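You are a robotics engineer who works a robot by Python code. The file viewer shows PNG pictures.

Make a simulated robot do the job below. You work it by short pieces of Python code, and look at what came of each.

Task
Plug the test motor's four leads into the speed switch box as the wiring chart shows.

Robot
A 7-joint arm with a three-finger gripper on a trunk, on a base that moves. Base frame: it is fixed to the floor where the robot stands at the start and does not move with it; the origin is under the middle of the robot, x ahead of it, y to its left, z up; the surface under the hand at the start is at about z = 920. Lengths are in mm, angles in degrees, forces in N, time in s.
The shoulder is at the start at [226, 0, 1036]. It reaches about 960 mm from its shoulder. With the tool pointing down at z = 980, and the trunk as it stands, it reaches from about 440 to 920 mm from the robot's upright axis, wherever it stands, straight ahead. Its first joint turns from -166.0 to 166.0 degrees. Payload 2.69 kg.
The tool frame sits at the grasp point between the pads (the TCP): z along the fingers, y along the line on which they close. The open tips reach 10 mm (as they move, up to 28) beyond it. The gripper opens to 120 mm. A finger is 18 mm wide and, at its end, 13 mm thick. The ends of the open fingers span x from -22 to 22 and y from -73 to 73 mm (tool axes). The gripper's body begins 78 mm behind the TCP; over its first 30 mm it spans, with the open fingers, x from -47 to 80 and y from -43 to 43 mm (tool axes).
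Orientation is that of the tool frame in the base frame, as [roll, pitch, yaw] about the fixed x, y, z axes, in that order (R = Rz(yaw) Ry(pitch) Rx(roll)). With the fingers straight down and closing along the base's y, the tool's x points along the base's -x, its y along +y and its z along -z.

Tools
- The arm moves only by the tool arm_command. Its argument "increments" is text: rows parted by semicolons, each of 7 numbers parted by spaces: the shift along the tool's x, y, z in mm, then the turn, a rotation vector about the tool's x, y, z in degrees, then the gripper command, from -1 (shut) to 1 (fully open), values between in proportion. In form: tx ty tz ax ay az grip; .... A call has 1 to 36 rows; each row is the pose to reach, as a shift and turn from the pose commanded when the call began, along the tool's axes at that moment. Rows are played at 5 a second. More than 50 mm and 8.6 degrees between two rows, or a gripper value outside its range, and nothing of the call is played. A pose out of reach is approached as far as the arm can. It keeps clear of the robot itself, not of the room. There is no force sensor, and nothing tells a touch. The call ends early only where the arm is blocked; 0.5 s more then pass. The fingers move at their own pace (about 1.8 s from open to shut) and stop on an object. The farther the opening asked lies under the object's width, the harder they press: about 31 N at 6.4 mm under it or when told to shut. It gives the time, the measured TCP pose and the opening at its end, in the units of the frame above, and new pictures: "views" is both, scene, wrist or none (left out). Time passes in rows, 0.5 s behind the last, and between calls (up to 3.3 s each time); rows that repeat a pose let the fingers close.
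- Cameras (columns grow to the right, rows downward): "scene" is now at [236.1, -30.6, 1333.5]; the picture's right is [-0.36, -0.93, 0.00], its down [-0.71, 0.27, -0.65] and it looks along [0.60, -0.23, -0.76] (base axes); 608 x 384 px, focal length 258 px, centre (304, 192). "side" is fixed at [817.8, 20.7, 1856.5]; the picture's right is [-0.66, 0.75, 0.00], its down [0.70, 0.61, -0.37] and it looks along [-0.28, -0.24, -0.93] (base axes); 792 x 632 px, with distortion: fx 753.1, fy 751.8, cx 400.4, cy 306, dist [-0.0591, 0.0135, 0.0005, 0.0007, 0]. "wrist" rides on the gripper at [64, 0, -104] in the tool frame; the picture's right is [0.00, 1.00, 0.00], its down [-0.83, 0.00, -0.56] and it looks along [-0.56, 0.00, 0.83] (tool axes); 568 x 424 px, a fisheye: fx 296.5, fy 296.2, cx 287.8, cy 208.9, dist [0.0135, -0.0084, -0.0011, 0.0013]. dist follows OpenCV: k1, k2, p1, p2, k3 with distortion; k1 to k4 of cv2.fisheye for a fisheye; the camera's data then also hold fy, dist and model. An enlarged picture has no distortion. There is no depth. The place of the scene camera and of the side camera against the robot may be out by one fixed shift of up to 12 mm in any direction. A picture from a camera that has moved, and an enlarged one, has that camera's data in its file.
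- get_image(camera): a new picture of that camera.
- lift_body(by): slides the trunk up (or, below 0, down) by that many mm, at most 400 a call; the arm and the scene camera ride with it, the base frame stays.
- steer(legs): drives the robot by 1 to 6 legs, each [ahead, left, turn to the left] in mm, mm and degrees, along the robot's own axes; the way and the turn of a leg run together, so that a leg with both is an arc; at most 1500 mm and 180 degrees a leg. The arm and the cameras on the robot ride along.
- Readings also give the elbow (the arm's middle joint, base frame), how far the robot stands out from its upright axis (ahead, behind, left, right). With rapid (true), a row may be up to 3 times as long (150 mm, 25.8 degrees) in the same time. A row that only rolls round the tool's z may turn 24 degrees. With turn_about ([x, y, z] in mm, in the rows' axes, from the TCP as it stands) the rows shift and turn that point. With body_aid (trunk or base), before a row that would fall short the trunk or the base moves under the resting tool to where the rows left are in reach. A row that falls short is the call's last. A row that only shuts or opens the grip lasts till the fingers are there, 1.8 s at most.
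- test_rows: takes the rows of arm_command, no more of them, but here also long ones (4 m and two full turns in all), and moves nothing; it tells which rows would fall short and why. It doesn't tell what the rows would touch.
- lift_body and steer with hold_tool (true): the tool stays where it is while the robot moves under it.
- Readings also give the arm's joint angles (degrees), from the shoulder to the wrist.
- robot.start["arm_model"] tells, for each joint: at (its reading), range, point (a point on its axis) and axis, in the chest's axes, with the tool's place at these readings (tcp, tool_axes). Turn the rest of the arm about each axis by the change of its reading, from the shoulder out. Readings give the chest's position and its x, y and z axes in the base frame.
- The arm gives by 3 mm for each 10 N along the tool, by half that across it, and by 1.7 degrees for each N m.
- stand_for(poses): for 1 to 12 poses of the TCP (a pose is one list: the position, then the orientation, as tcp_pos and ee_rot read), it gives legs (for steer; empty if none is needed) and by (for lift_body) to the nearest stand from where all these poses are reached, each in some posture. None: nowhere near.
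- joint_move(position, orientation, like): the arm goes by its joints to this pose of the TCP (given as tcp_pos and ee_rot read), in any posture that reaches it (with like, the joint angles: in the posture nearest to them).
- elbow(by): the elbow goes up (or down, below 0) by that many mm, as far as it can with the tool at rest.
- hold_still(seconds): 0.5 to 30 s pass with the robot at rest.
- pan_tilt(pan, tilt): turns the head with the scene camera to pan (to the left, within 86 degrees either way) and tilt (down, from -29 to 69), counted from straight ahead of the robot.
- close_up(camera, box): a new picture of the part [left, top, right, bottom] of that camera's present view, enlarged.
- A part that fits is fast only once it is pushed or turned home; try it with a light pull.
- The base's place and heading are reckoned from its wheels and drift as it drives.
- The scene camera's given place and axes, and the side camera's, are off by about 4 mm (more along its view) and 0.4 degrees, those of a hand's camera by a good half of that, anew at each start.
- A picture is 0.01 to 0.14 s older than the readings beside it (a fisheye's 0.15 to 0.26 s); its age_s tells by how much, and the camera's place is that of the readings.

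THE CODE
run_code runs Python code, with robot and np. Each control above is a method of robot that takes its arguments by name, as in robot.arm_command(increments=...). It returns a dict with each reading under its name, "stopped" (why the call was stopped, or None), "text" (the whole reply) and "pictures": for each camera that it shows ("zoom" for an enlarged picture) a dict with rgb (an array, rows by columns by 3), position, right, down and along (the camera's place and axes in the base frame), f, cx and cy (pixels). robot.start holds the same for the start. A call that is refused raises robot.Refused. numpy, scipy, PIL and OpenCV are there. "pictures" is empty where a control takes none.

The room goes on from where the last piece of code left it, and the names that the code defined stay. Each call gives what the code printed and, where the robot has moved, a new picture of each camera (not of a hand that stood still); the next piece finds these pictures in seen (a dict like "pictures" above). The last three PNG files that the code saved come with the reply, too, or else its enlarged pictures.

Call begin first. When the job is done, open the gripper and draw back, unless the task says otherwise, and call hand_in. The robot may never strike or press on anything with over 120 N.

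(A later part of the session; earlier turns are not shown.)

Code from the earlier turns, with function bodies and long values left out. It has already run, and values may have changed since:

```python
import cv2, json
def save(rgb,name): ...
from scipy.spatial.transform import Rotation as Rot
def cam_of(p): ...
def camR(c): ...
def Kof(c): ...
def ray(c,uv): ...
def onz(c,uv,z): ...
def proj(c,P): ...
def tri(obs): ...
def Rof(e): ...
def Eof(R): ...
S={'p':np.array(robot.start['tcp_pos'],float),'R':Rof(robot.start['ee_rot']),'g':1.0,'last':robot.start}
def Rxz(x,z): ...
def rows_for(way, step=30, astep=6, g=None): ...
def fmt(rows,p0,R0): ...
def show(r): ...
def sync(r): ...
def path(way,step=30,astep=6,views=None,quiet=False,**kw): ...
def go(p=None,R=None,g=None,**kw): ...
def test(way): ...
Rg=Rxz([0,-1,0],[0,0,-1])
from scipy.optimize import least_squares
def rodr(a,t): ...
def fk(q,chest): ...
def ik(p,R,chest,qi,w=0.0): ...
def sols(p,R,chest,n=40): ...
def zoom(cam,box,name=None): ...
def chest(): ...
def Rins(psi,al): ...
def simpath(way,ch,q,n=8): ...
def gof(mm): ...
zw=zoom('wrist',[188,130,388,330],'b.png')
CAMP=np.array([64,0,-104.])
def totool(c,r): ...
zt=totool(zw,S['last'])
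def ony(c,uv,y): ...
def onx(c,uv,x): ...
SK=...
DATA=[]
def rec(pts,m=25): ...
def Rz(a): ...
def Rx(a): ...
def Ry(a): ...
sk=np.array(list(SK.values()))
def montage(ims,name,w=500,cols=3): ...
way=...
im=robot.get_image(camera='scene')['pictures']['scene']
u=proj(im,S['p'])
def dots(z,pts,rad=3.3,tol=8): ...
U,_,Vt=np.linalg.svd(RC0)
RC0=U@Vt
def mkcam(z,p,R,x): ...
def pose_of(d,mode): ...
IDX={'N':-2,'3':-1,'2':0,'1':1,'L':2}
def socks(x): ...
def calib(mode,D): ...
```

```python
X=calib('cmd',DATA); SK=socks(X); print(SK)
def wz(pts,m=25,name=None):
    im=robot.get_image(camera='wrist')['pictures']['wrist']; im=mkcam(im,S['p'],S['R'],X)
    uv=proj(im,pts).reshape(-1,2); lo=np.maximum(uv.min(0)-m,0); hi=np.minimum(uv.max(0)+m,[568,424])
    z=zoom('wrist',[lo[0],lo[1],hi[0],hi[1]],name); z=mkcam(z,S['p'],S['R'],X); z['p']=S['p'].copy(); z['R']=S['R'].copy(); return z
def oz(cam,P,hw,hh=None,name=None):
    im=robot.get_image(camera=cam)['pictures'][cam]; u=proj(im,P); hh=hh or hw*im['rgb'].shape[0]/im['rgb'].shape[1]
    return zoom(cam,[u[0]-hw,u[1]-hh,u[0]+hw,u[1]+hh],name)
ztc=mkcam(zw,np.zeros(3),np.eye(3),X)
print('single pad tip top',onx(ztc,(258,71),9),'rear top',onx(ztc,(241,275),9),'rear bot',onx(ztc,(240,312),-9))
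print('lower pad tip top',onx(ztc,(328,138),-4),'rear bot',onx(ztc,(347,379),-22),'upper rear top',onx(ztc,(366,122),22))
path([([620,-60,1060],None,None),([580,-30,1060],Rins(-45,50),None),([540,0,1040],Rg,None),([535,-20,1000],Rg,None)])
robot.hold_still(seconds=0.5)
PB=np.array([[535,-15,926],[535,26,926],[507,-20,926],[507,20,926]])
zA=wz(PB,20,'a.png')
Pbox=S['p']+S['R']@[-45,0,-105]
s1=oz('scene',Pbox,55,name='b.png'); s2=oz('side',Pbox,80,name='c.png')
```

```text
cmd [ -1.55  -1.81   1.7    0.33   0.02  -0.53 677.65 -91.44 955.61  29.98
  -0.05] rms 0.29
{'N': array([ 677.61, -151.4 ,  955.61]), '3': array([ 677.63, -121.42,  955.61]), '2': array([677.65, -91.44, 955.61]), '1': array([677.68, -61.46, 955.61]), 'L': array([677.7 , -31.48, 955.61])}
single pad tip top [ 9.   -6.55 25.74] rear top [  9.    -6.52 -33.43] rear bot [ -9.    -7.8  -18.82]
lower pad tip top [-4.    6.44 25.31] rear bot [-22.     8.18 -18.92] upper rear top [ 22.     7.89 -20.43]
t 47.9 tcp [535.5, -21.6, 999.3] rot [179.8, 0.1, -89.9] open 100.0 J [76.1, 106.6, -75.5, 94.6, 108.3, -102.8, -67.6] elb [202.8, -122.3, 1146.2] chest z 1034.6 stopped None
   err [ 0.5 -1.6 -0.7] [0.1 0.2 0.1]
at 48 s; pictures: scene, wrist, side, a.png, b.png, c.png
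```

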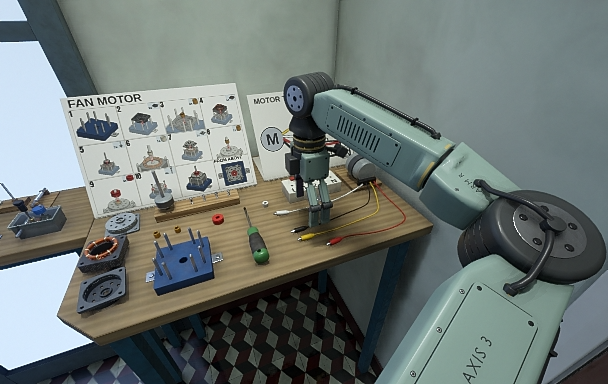

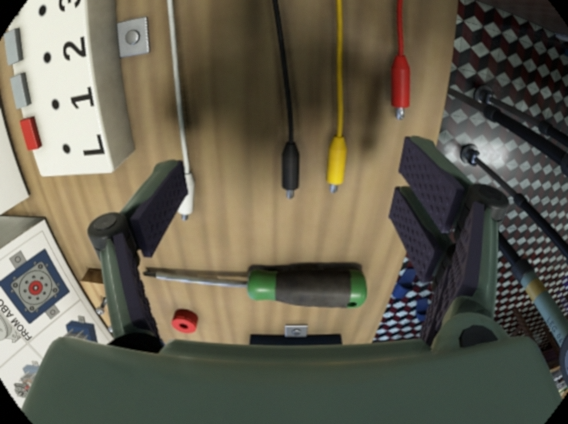

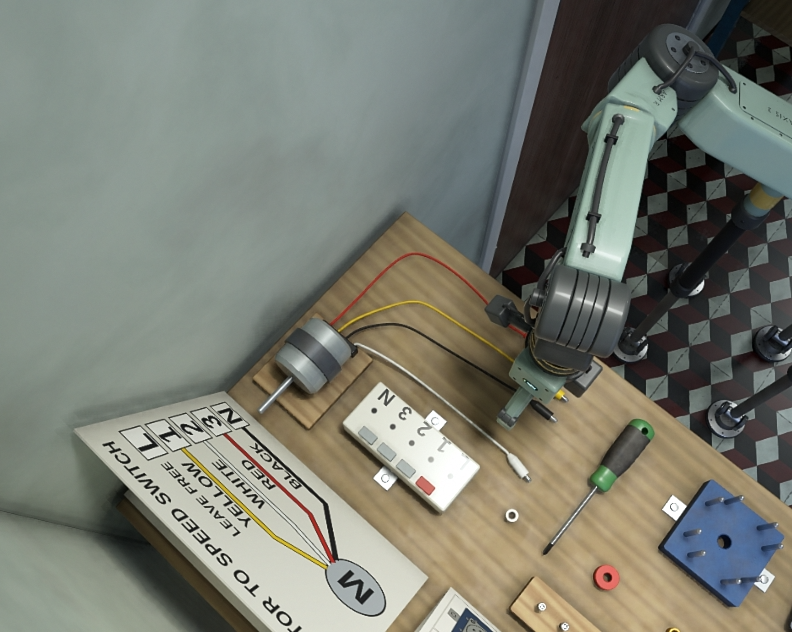

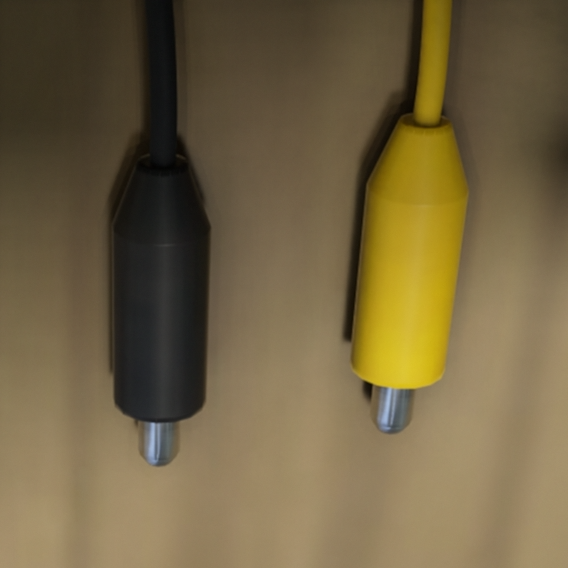

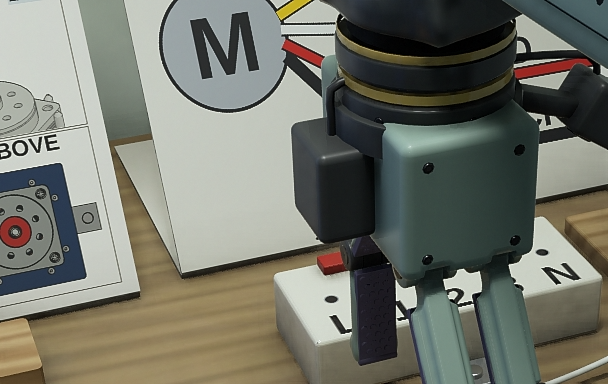

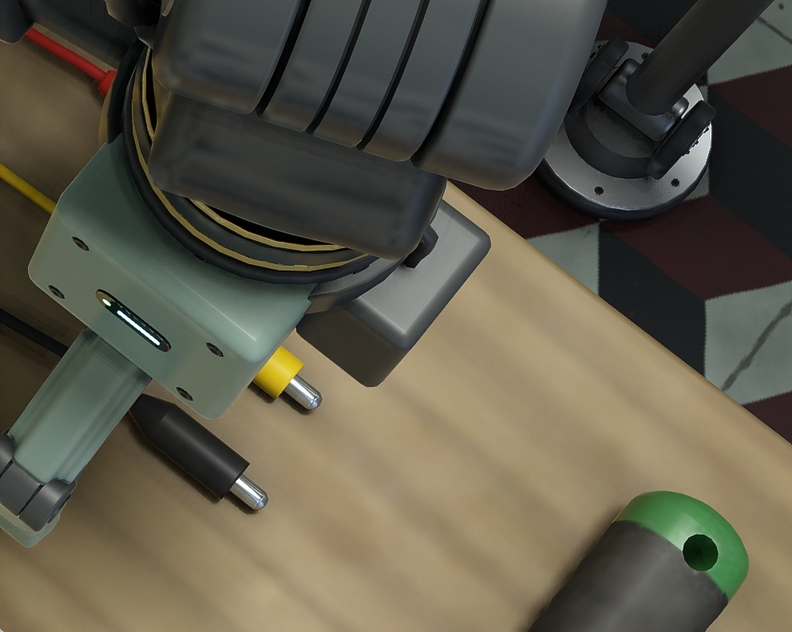

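```python
def T(P): return S['R'].T@(P-S['p'])
for n,a,b in [('box top near',(320,160),(490,243)),('box top far',(293,125),(411,351))]:
    P,e=tri([(s1,a),(s2,b)]); print(n,T(P),e)
P,e=tri([(s1,(297,215)),(s2,(375,386))]); print('box bottom far',T(P),e)
P,e=tri([(s1,(325,58)),(s2,(262,366))]); print('body top far -x',T(P),e)
print('tips',tri([(zA,(158,457)),(s2,(259,503))]))
go([535,45,975]); robot.hold_still(seconds=0.5); zB=wz(PB,20,'a.png')
go([535,-55,975]); robot.hold_still(seconds=0.5); zC=wz(PB,20,'b.png')
```

```text
box top near [ -48.23   17.27 -127.98] [2.05, 2.05]
box top far [ -48.85  -11.83 -127.84] [2.71, 2.71]
box bottom far [-48.8   -9.97 -91.81] [2.03, 2.03]
body top far -x [ -27.54  -37.96 -139.2 ] [3.27, 3.27]
tips (array([532.92,  27.69, 924.47]), [2.56, 2.56])
t 49.4 tcp [535.3, 43.8, 974.4] rot [179.8, -0.2, -89.8] open 100.0 J [72.5, 105.6, -76.6, 102.1, 108.2, -99.6, -57.3] elb [221.5, -116.1, 1138.3] chest z 1035.9 stopped None
   err [ 0.3 -1.2 -0.6] [-0.2  0.2  0.2]
t 51.0 tcp [535.8, -55.2, 974.1] rot [179.8, 0.1, -89.9] open 100.0 J [77.8, 103.5, -77.4, 93.1, 104.7, -101.7, -72.0] elb [190.9, -131.5, 1128.8] chest z 1037.1 stopped None
   err [ 0.8 -0.2 -0.9] [0.1 0.2 0.1]
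at 52 s; pictures: scene, wrist, side, a.png, b.png
```

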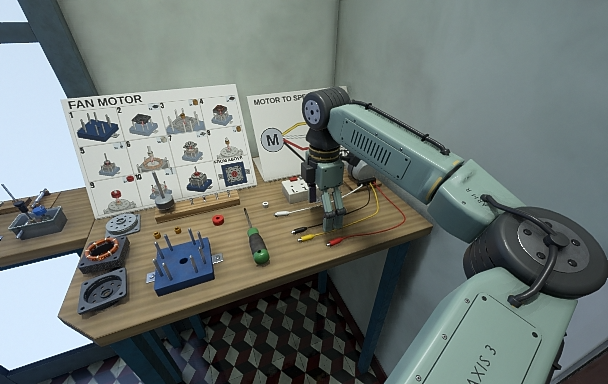

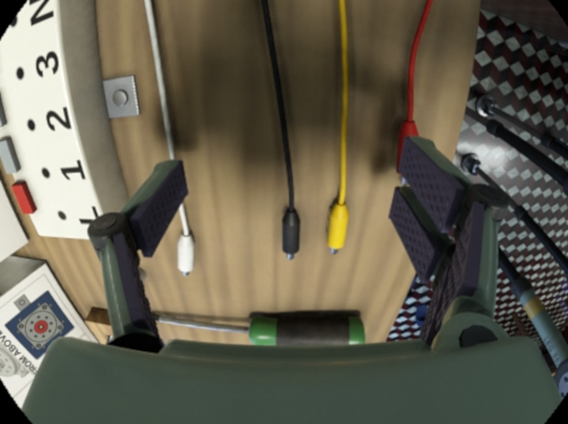

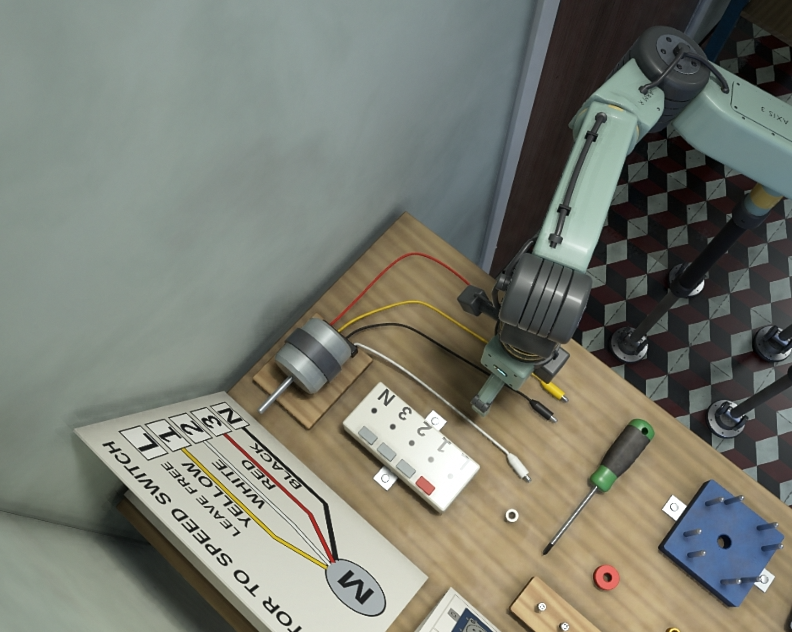

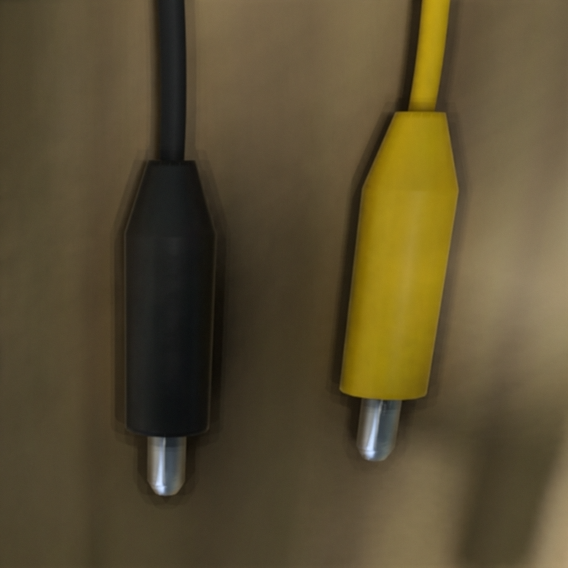

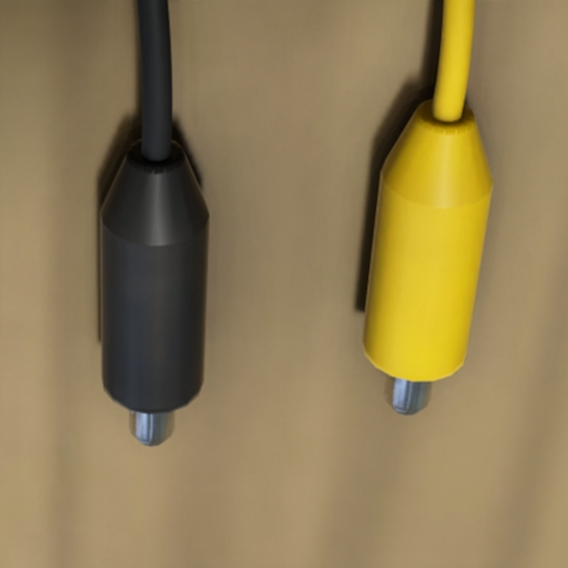

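```python
F={'black':[[(162,164),(173,162),(156,153)],[(161,228),(171,233),(155,215)],[(160,402),(168,430),(152,385)],[(158,447),(166,478),(151,424)]],
'yellow':[[(426,123),(420,112),(448,114)],[(417,190),(410,190),(436,182)],[(397,370),(383,392),(413,355)],[(391,413),(375,443),(407,393)]]}
for k,v in F.items():
    for n,uv in zip(['back','taper','face','ball'],v): print(k,n,tri(list(zip([zA,zB,zC],uv))))
print('dia',np.linalg.norm(onz(zB,(127,233),926)-onz(zB,(215,233),926)),'pin',np.linalg.norm(onz(zB,(147,460),926)-onz(zB,(186,460),926)),'back',np.linalg.norm(onz(zB,(150,162),926)-onz(zB,(196,162),926)),'lead',np.linalg.norm(onz(zB,(159,130),926)-onz(zB,(185,130),926)))
print('tip',onz(zB,(166,496),926),'face',onz(zB,(168,430),926))
```

```text
black back (array([534.51, -15.17, 925.41]), [0.85, 0.69, 0.3])
black taper (array([534.53,  -7.48, 926.09]), [0.86, 0.65, 0.33])
black face (array([534.39,  16.68, 926.19]), [0.65, 0.65, 0.12])
black ball (array([534.48,  23.66, 925.42]), [0.77, 0.64, 0.23])
yellow back (array([504.2 , -20.58, 925.61]), [0.81, 0.42, 0.44])
yellow taper (array([504.53, -12.57, 926.44]), [0.72, 0.57, 0.27])
yellow face (array([504.67,  11.17, 926.94]), [0.66, 0.55, 0.23])
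yellow ball (array([504.51,  18.33, 925.36]), [0.68, 0.54, 0.23])
dia 11.345468351999434 pin 5.632260691751225 back 5.738039658294929 lead 3.196523039928462
tip [533.81  25.96 926.  ] face [533.73  16.66 926.  ]
at 52 s; pictures: none, as the robot has not moved
```

```python
PR,PL,PT_,PP=5.7,24.0,8.0,9.3
def grasp_pose(Pf,yawdeg,al=4,xf=-22.7,zt=950.0):
    u=Rz(yawdeg)@np.array([0,1.,0]); a=np.radians(al)
    R=Rxz(-u*np.cos(a)-np.array([0,0,np.sin(a)]),u*np.sin(a)-np.array([0,0,np.cos(a)]))
    zf=(zt-xf*np.sin(a)-925.9)/np.cos(a); p=np.array([Pf[0],Pf[1],925.9])-R@[xf,0,zf]; return p,R,zf
def circ(C,u,r,n=40):
    a=np.cross(u,[0.3,0.5,0.8]);a/=np.linalg.norm(a);b=np.cross(u,a);t=np.linspace(0,2*np.pi,n)
    return C+r*(np.outer(np.cos(t),a)+np.outer(np.sin(t),b))
def draw_plug(img,c,Pf,u,sc=1,col=(0,255,0)):
    for s,r in[(PP-2.3,2.8),(0,PR),(-PL,PR),(-PL-PT_,2.87)]:
        uv=proj(c,circ(Pf+u*s,u,r))*sc+(sc-1)/2; cv2.polylines(img,[np.round(uv*16).astype(np.int32)],True,col,1,cv2.LINE_AA,4)
    uv=proj(c,Pf+u*PP)*sc+(sc-1)/2; cv2.circle(img,tuple(int(v) for v in np.round(uv)),2,(255,0,0),-1)
def big(z,sc=2,gamma=1.0):
    im=cv2.resize(z['rgb'].astype(np.uint8),None,fx=sc,fy=sc,interpolation=cv2.INTER_CUBIC)
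    return (255*(im/255.)**gamma).astype(np.uint8)
Pf=np.array([534.4,16.7,925.9]); pg,Rgr,zf=grasp_pose(Pf,0.2); print(pg,zf)
path([(pg+[0,0,30],Rgr,gof(19)),(None,None,None)])
go(pg+[1,0,15]); r=robot.hold_still(seconds=0.5)
z=wz([Pf+[0,12,0],Pf-[0,36,0]],30); im=big(z,2,0.7); draw_plug(im,z,Pf,np.array([0,1.,0]),2); save(im,'a.png')
s1=oz('scene',S['p']+[0,0,-25],50,name='b.png')
```

```text
[534.49  -7.74 950.  ] 25.746188374873963
t 52.6 tcp [534.5, -7.5, 980.6] rot [179.9, 3.9, -90.1] open 34.3 J [76.4, 103.1, -75.4, 96.4, 108.6, -101.1, -66.2] elb [200.8, -130.2, 1127.6] chest z 1036.9 stopped None
   err [0.01 0.24 0.6 ] [-0.1   0.1  -0.29]
t 53.4 tcp [536.3, -6.7, 964.7] rot [179.9, 3.9, -90.0] open 19.1 J [76.5, 102.5, -77.0, 97.1, 107.9, -99.6, -66.2] elb [200.6, -129.4, 1123.7] chest z 1035.8 stopped None
   err [ 0.81  1.04 -0.3 ] [-0.1   0.1  -0.19]
at 54 s; pictures: scene, wrist, side, a.png, b.png
```

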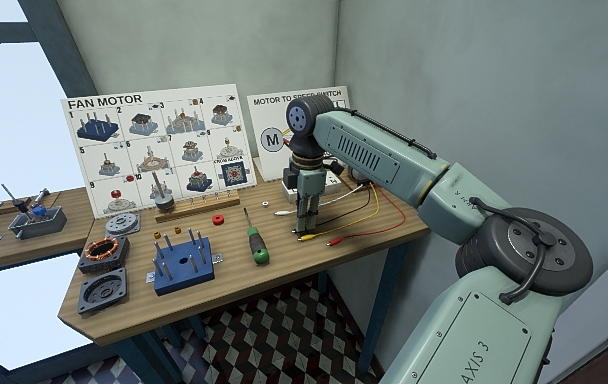

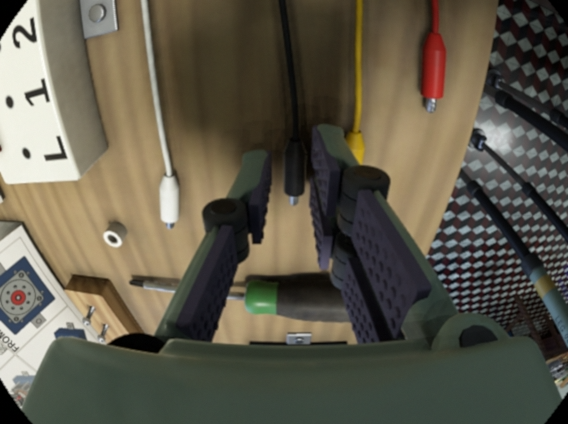

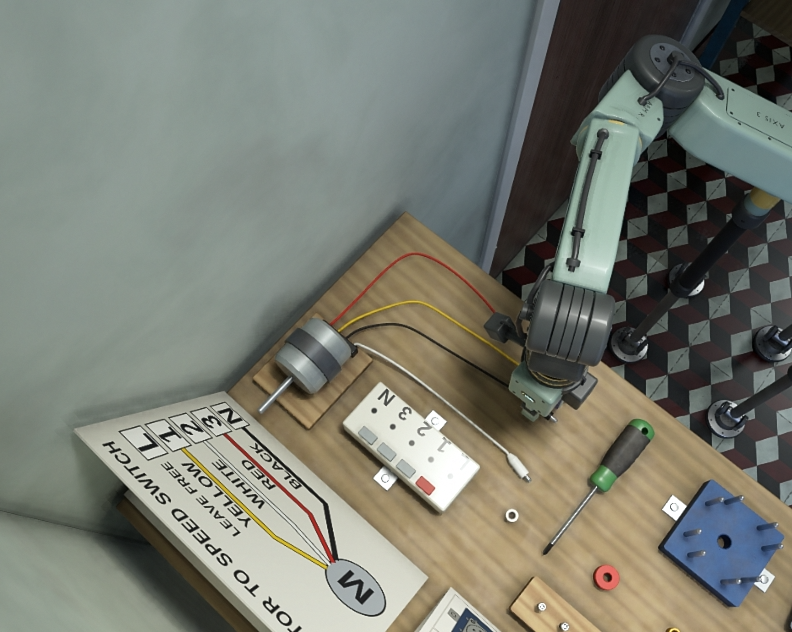

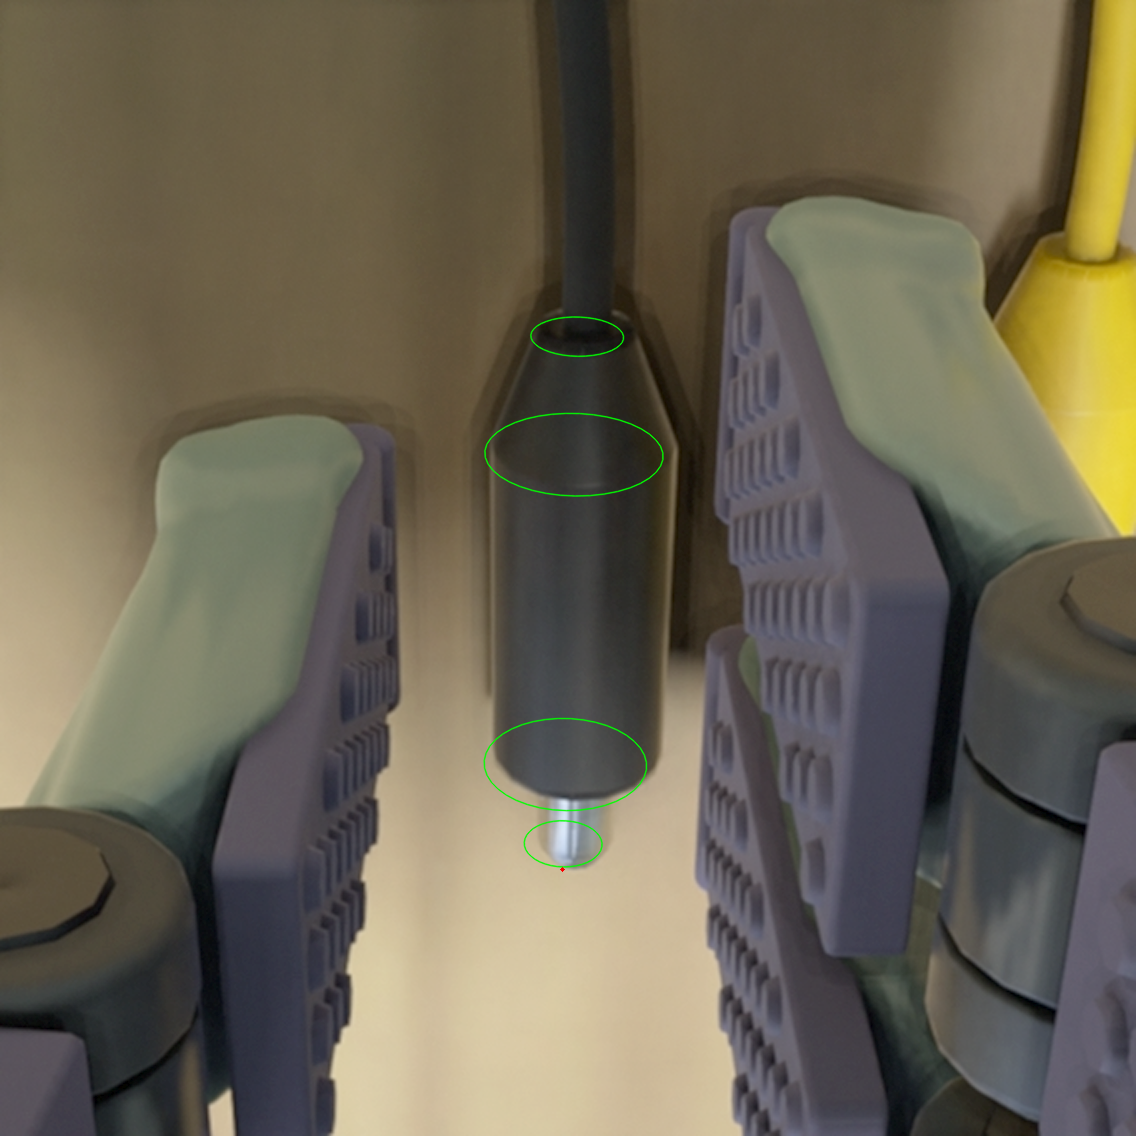

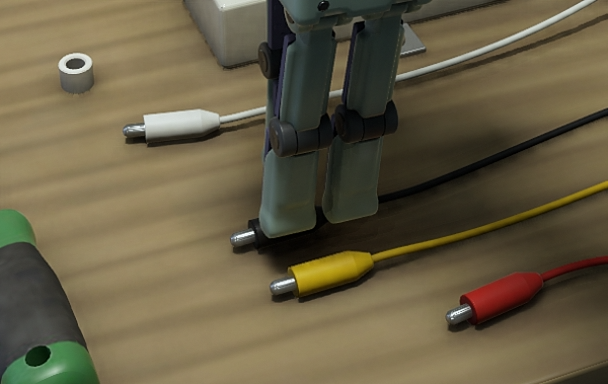

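```python
Pf=Pf+[-0.6,-0.6,0]; pg,Rgr,zf=grasp_pose(Pf,0.2)
go(pg+[1,0,0],step=3); r=robot.hold_still(seconds=0.5)
z=wz([Pf+[0,12,0],Pf-[0,36,0]],30); im=big(z,2,0.7); draw_plug(im,z,Pf,np.array([0,1.,0]),2); save(im,'a.png')
s1=oz('scene',S['p']+[0,0,-20],50); save(big(s1,2,0.7),'b.png')
```

```text
t 55.3 tcp [534.6, -8.4, 949.8] rot [179.9, 3.9, -90.0] open 19.1 J [76.9, 101.1, -77.8, 98.4, 106.6, -98.7, -65.9] elb [199.6, -137.5, 1112.9] chest z 1035.8 stopped None
   err [-0.29 -0.06 -0.2 ] [-0.1   0.1  -0.19]
at 56 s; pictures: scene, wrist, side, a.png, b.png
```

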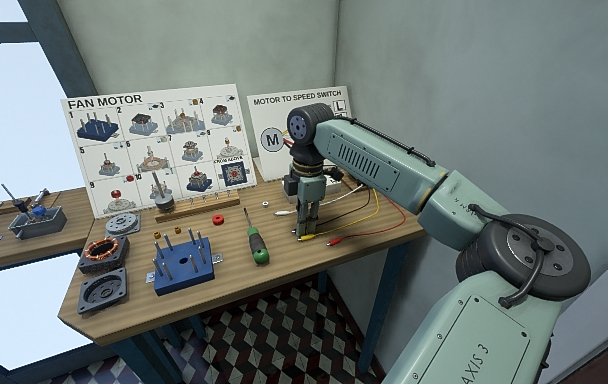

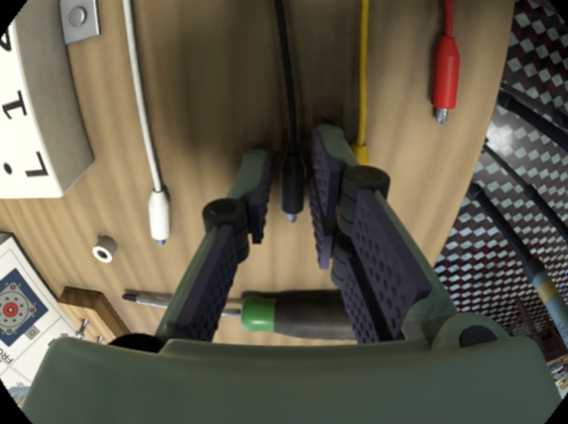

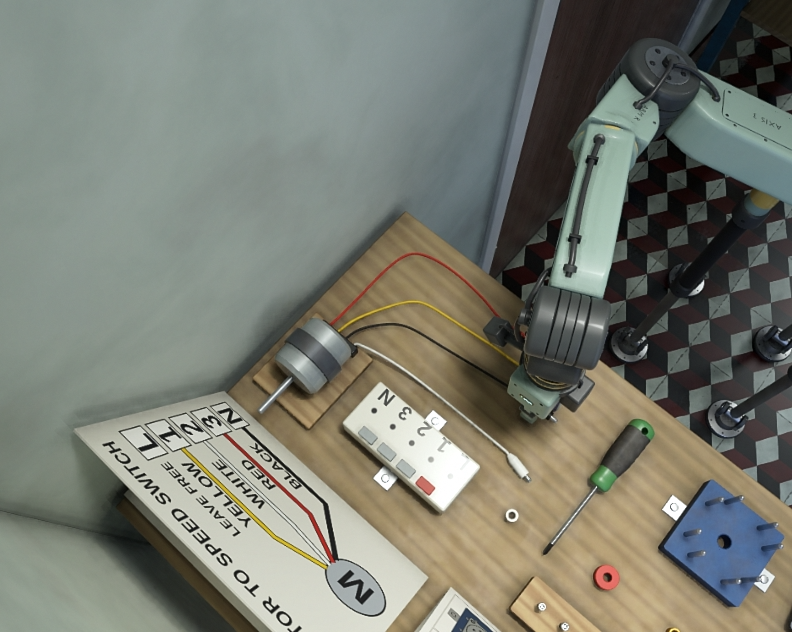

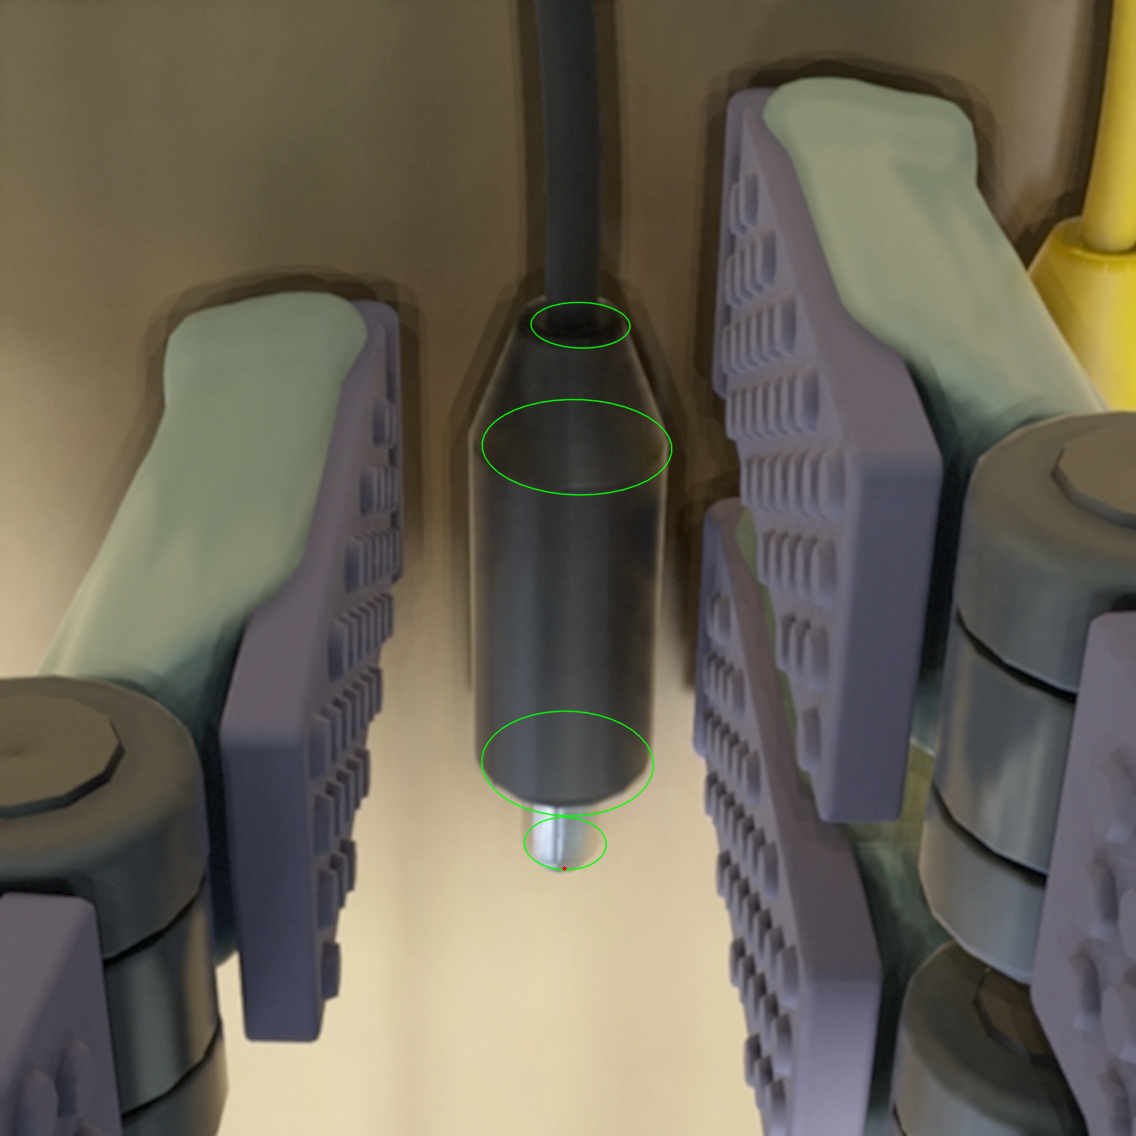

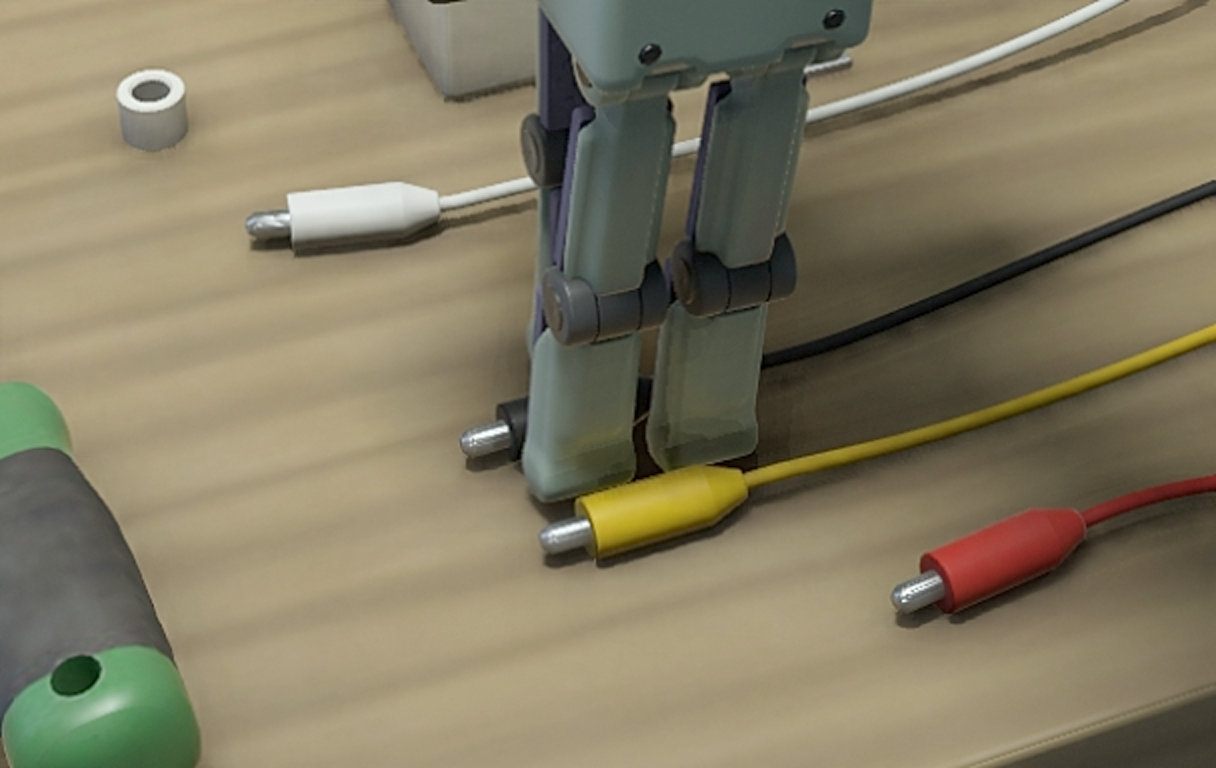

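```python
zt=mkcam(z,np.zeros(3),np.eye(3),X)
pts=[((735,90),22),((718,396),4),((708,503),-4),((698,753),-22),((395,303),9),((402,581),-9)]
for zz in (24,25,26,27,28,29):
    print(zz,[ (onz(zt,(np.array(uv)-0.5)/2,zz)[0]-x).round(2) for uv,x in pts],[onz(zt,(np.array(uv)-0.5)/2,zz)[1].round(1) for uv,x in pts])
print('face',onz(zt,(564/2,755/2),25.7), 'dia',onz(zt,(667/2,440/2),25.7)-onz(zt,(473/2,440/2),25.7))
```

```text
24 [np.float64(0.83), np.float64(0.58), np.float64(1.49), np.float64(1.24), np.float64(1.21), np.float64(0.83)] [np.float64(9.3), np.float64(9.4), np.float64(9.2), np.float64(9.5), np.float64(-9.6), np.float64(-9.6)]
25 [np.float64(0.52), np.float64(0.12), np.float64(0.98), np.float64(0.58), np.float64(0.79), np.float64(0.27)] [np.float64(9.4), np.float64(9.5), np.float64(9.3), np.float64(9.6), np.float64(-9.7), np.float64(-9.6)]
26 [np.float64(0.2), np.float64(-0.34), np.float64(0.46), np.float64(-0.08), np.float64(0.38), np.float64(-0.29)] [np.float64(9.5), np.float64(9.6), np.float64(9.4), np.float64(9.7), np.float64(-9.7), np.float64(-9.7)]
27 [np.float64(-0.11), np.float64(-0.79), np.float64(-0.05), np.float64(-0.74), np.float64(-0.03), np.float64(-0.85)] [np.float64(9.6), np.float64(9.7), np.float64(9.4), np.float64(9.8), np.float64(-9.8), np.float64(-9.8)]
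28 [np.float64(-0.42), np.float64(-1.25), np.float64(-0.57), np.float64(-1.4), np.float64(-0.45), np.float64(-1.41)] [np.float64(9.7), np.float64(9.8), np.float64(9.5), np.float64(9.9), np.float64(-9.9), np.float64(-9.8)]
29 [np.float64(-0.74), np.float64(-1.71), np.float64(-1.08), np.float64(-2.06), np.float64(-0.86), np.float64(-1.97)] [np.float64(9.8), np.float64(9.8), np.float64(9.6), np.float64(9.9), np.float64(-9.9), np.float64(-9.9)]
face [-22.2    0.82  25.7 ] dia [ 0.14 11.79  0.  ]
at 56 s; pictures: none, as the robot has not moved
```

```python
PR=5.9
Pf=Pf+[0.2,-0.4,0]; pg,Rgr,zf=grasp_pose(Pf,0.2,al=3,xf=-22.7,zt=947.8); print(pg,zf)
go(pg,Rgr,step=1)
r=path([(None,None,-1.0),(None,None,None),(None,None,None),(None,None,None)])
r=robot.hold_still(seconds=0.5); show(r)
z=wz([Pf+[0,12,0],Pf-[0,36,0]],30); im=big(z,2,0.7); draw_plug(im,z,Pf,np.array([0,1.,0]),2); save(im,'a.png')
s1=oz('scene',S['p']+[0,0,-20],50); save(big(s1,2,0.7),'b.png')
```

```text
[534.08  -8.18 947.8 ] 23.119710967079538
t 56.7 tcp [534.1, -8.1, 949.5] rot [-179.9, 2.9, -89.9] open 19.1 J [77.1, 101.2, -77.9, 99.2, 105.9, -98.5, -65.4] elb [199.3, -135.1, 1114.9] chest z 1035.9 stopped None
   err [0.02 0.08 1.7 ] [-0.1  -0.1  -0.11]
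t 58.3 tcp [533.8, -9.3, 949.2] rot [-179.9, 2.9, -90.0] open 12.3 J [77.1, 101.2, -78.0, 99.2, 105.8, -98.5, -65.4] elb [199.3, -135.1, 1114.9] chest z 1035.8 stopped None
   err [-0.28 -1.12  1.4 ] [-0.1  -0.1  -0.21]
t 58.8 tcp [533.8, -9.3, 949.2] rot [-179.9, 2.9, -90.0] open 12.3 J [77.1, 101.2, -78.0, 99.2, 105.8, -98.5, -65.4] elb [199.3, -135.1, 1114.9] chest z 1035.8 stopped None
at 59 s; pictures: scene, wrist, side, a.png, b.png
```

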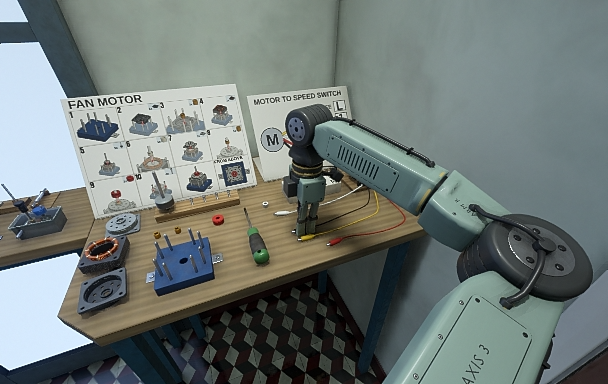

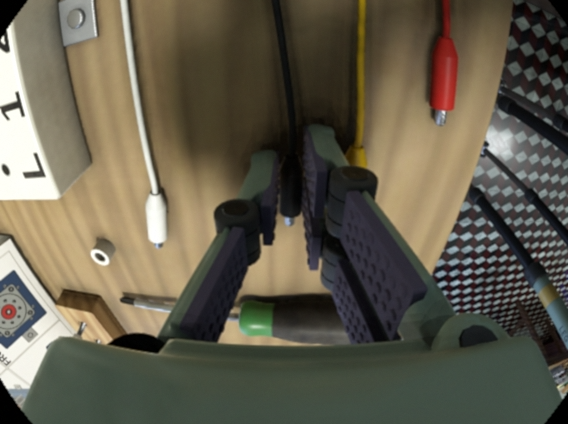

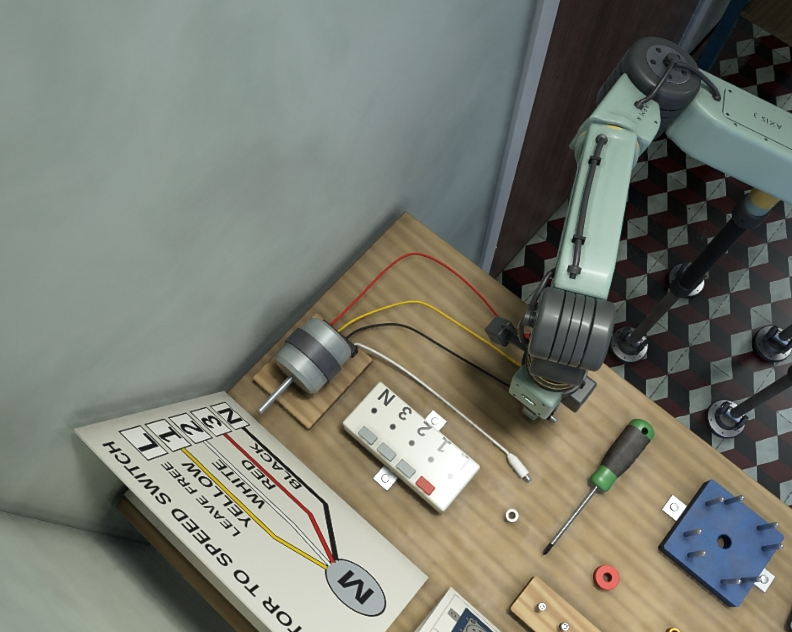

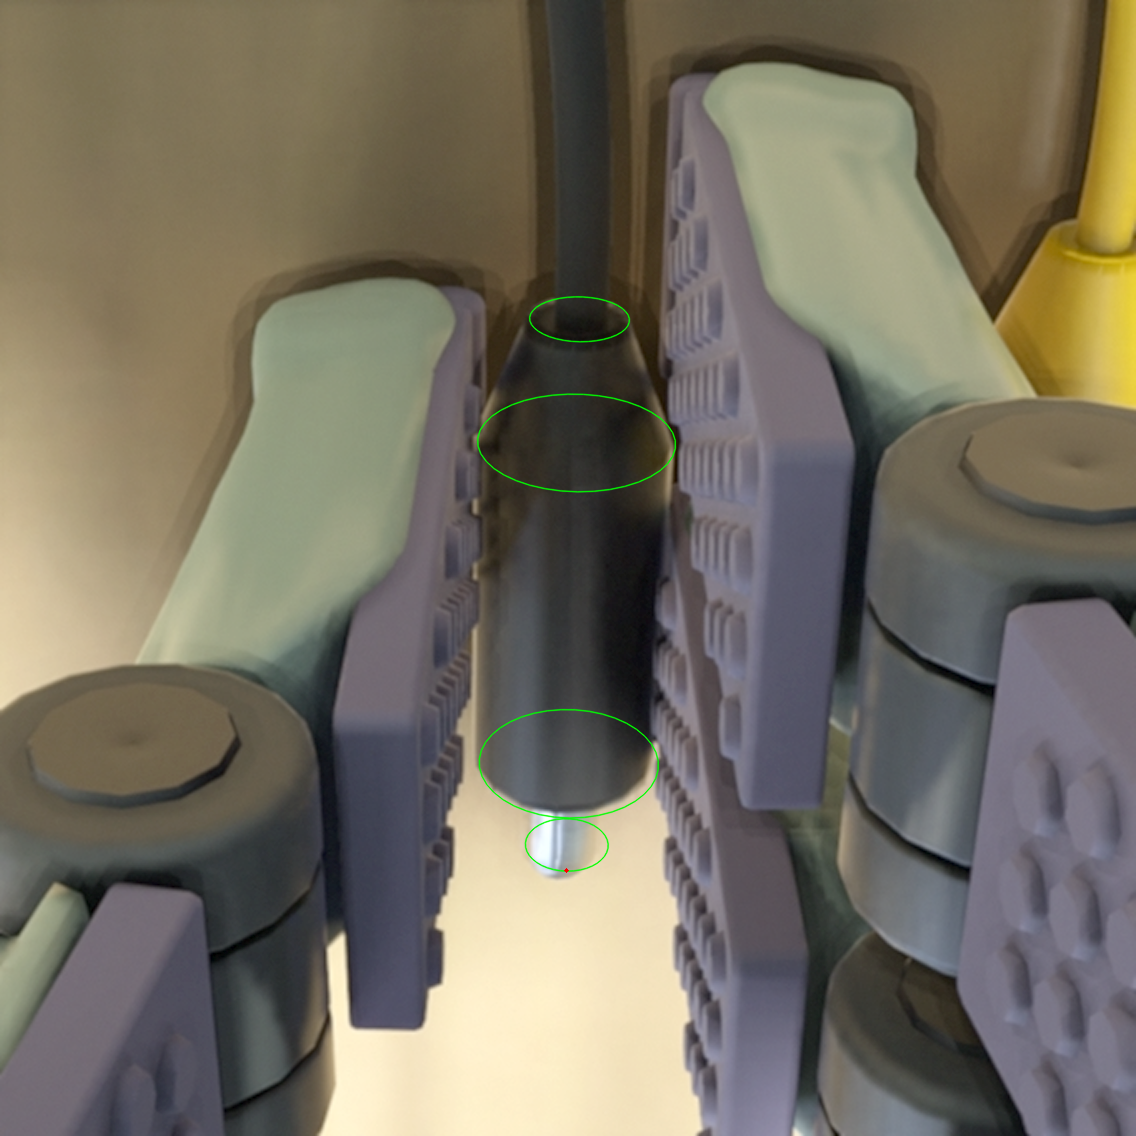

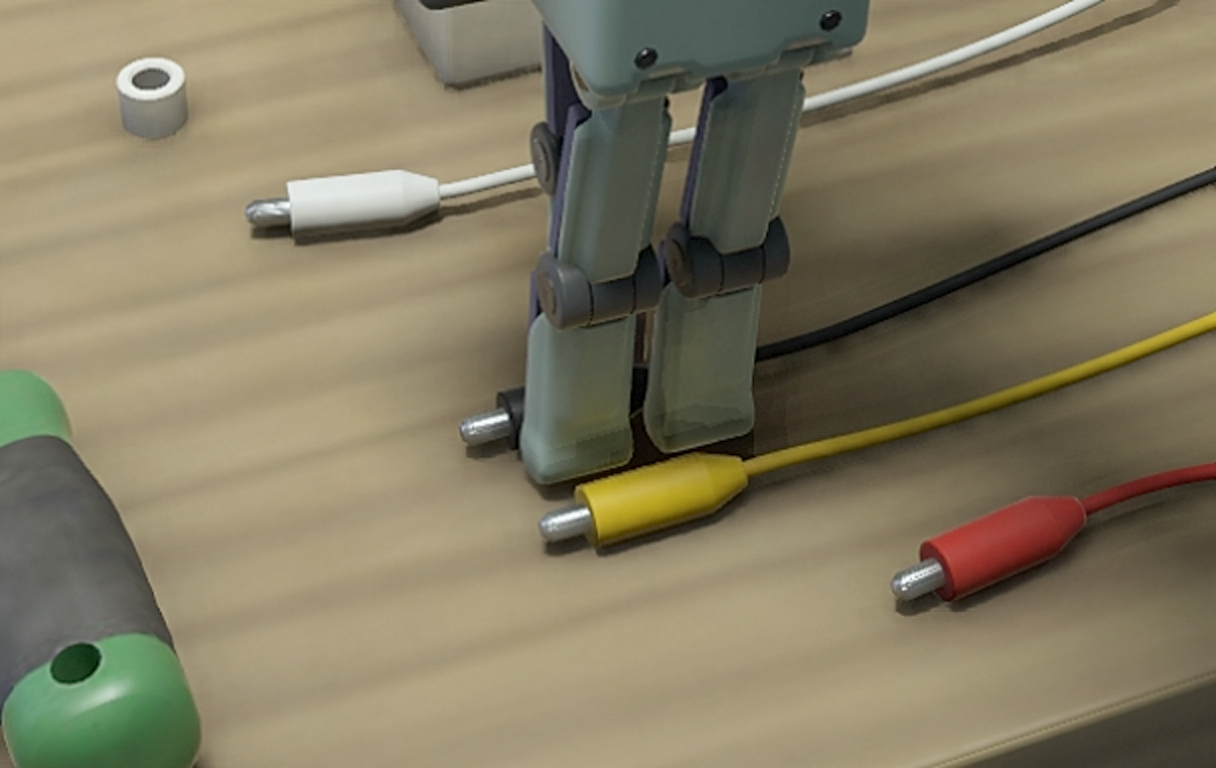

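```python
def W(Pt): return S['p']+S['R']@np.array(Pt,float)
def plugview(Pt,ut,name='a.png',extra=(),gamma=0.7):
    z=wz([W(np.array(Pt)+np.array(ut)*20),W(np.array(Pt)-np.array(ut)*34)]+list(extra),18); im=big(z,2,gamma); draw_plug(im,z,W(Pt),S['R']@ut,2); save(im,name); return z
def ut_of(al,side=0): 
    v=np.array([-np.cos(np.radians(al)),np.tan(np.radians(side)),np.sin(np.radians(al))]); return v/np.linalg.norm(v)
PR=6.0
go(pg+[0,0,8],step=2,quiet=True); go(pg+[0,-10,40],step=8); r=robot.hold_still(seconds=0.5)
Pt=np.array([-22.7,0,24.3]); ut=ut_of(3)
z=plugview(Pt,ut)
s1=oz('scene',S['p']+[0,0,-20],50); save(big(s1,2,0.7),'b.png')
```

```text
t 61.4 tcp [534.4, -17.6, 988.5] rot [-179.9, 2.9, -89.9] open 12.3 J [76.8, 104.3, -75.1, 95.2, 108.8, -101.8, -67.5] elb [197.1, -127.8, 1133.6] chest z 1034.3 stopped None
   err [0.32 0.58 0.7 ] [-0.1  -0.1  -0.11]
at 62 s; pictures: scene, wrist, side, a.png, b.png
```

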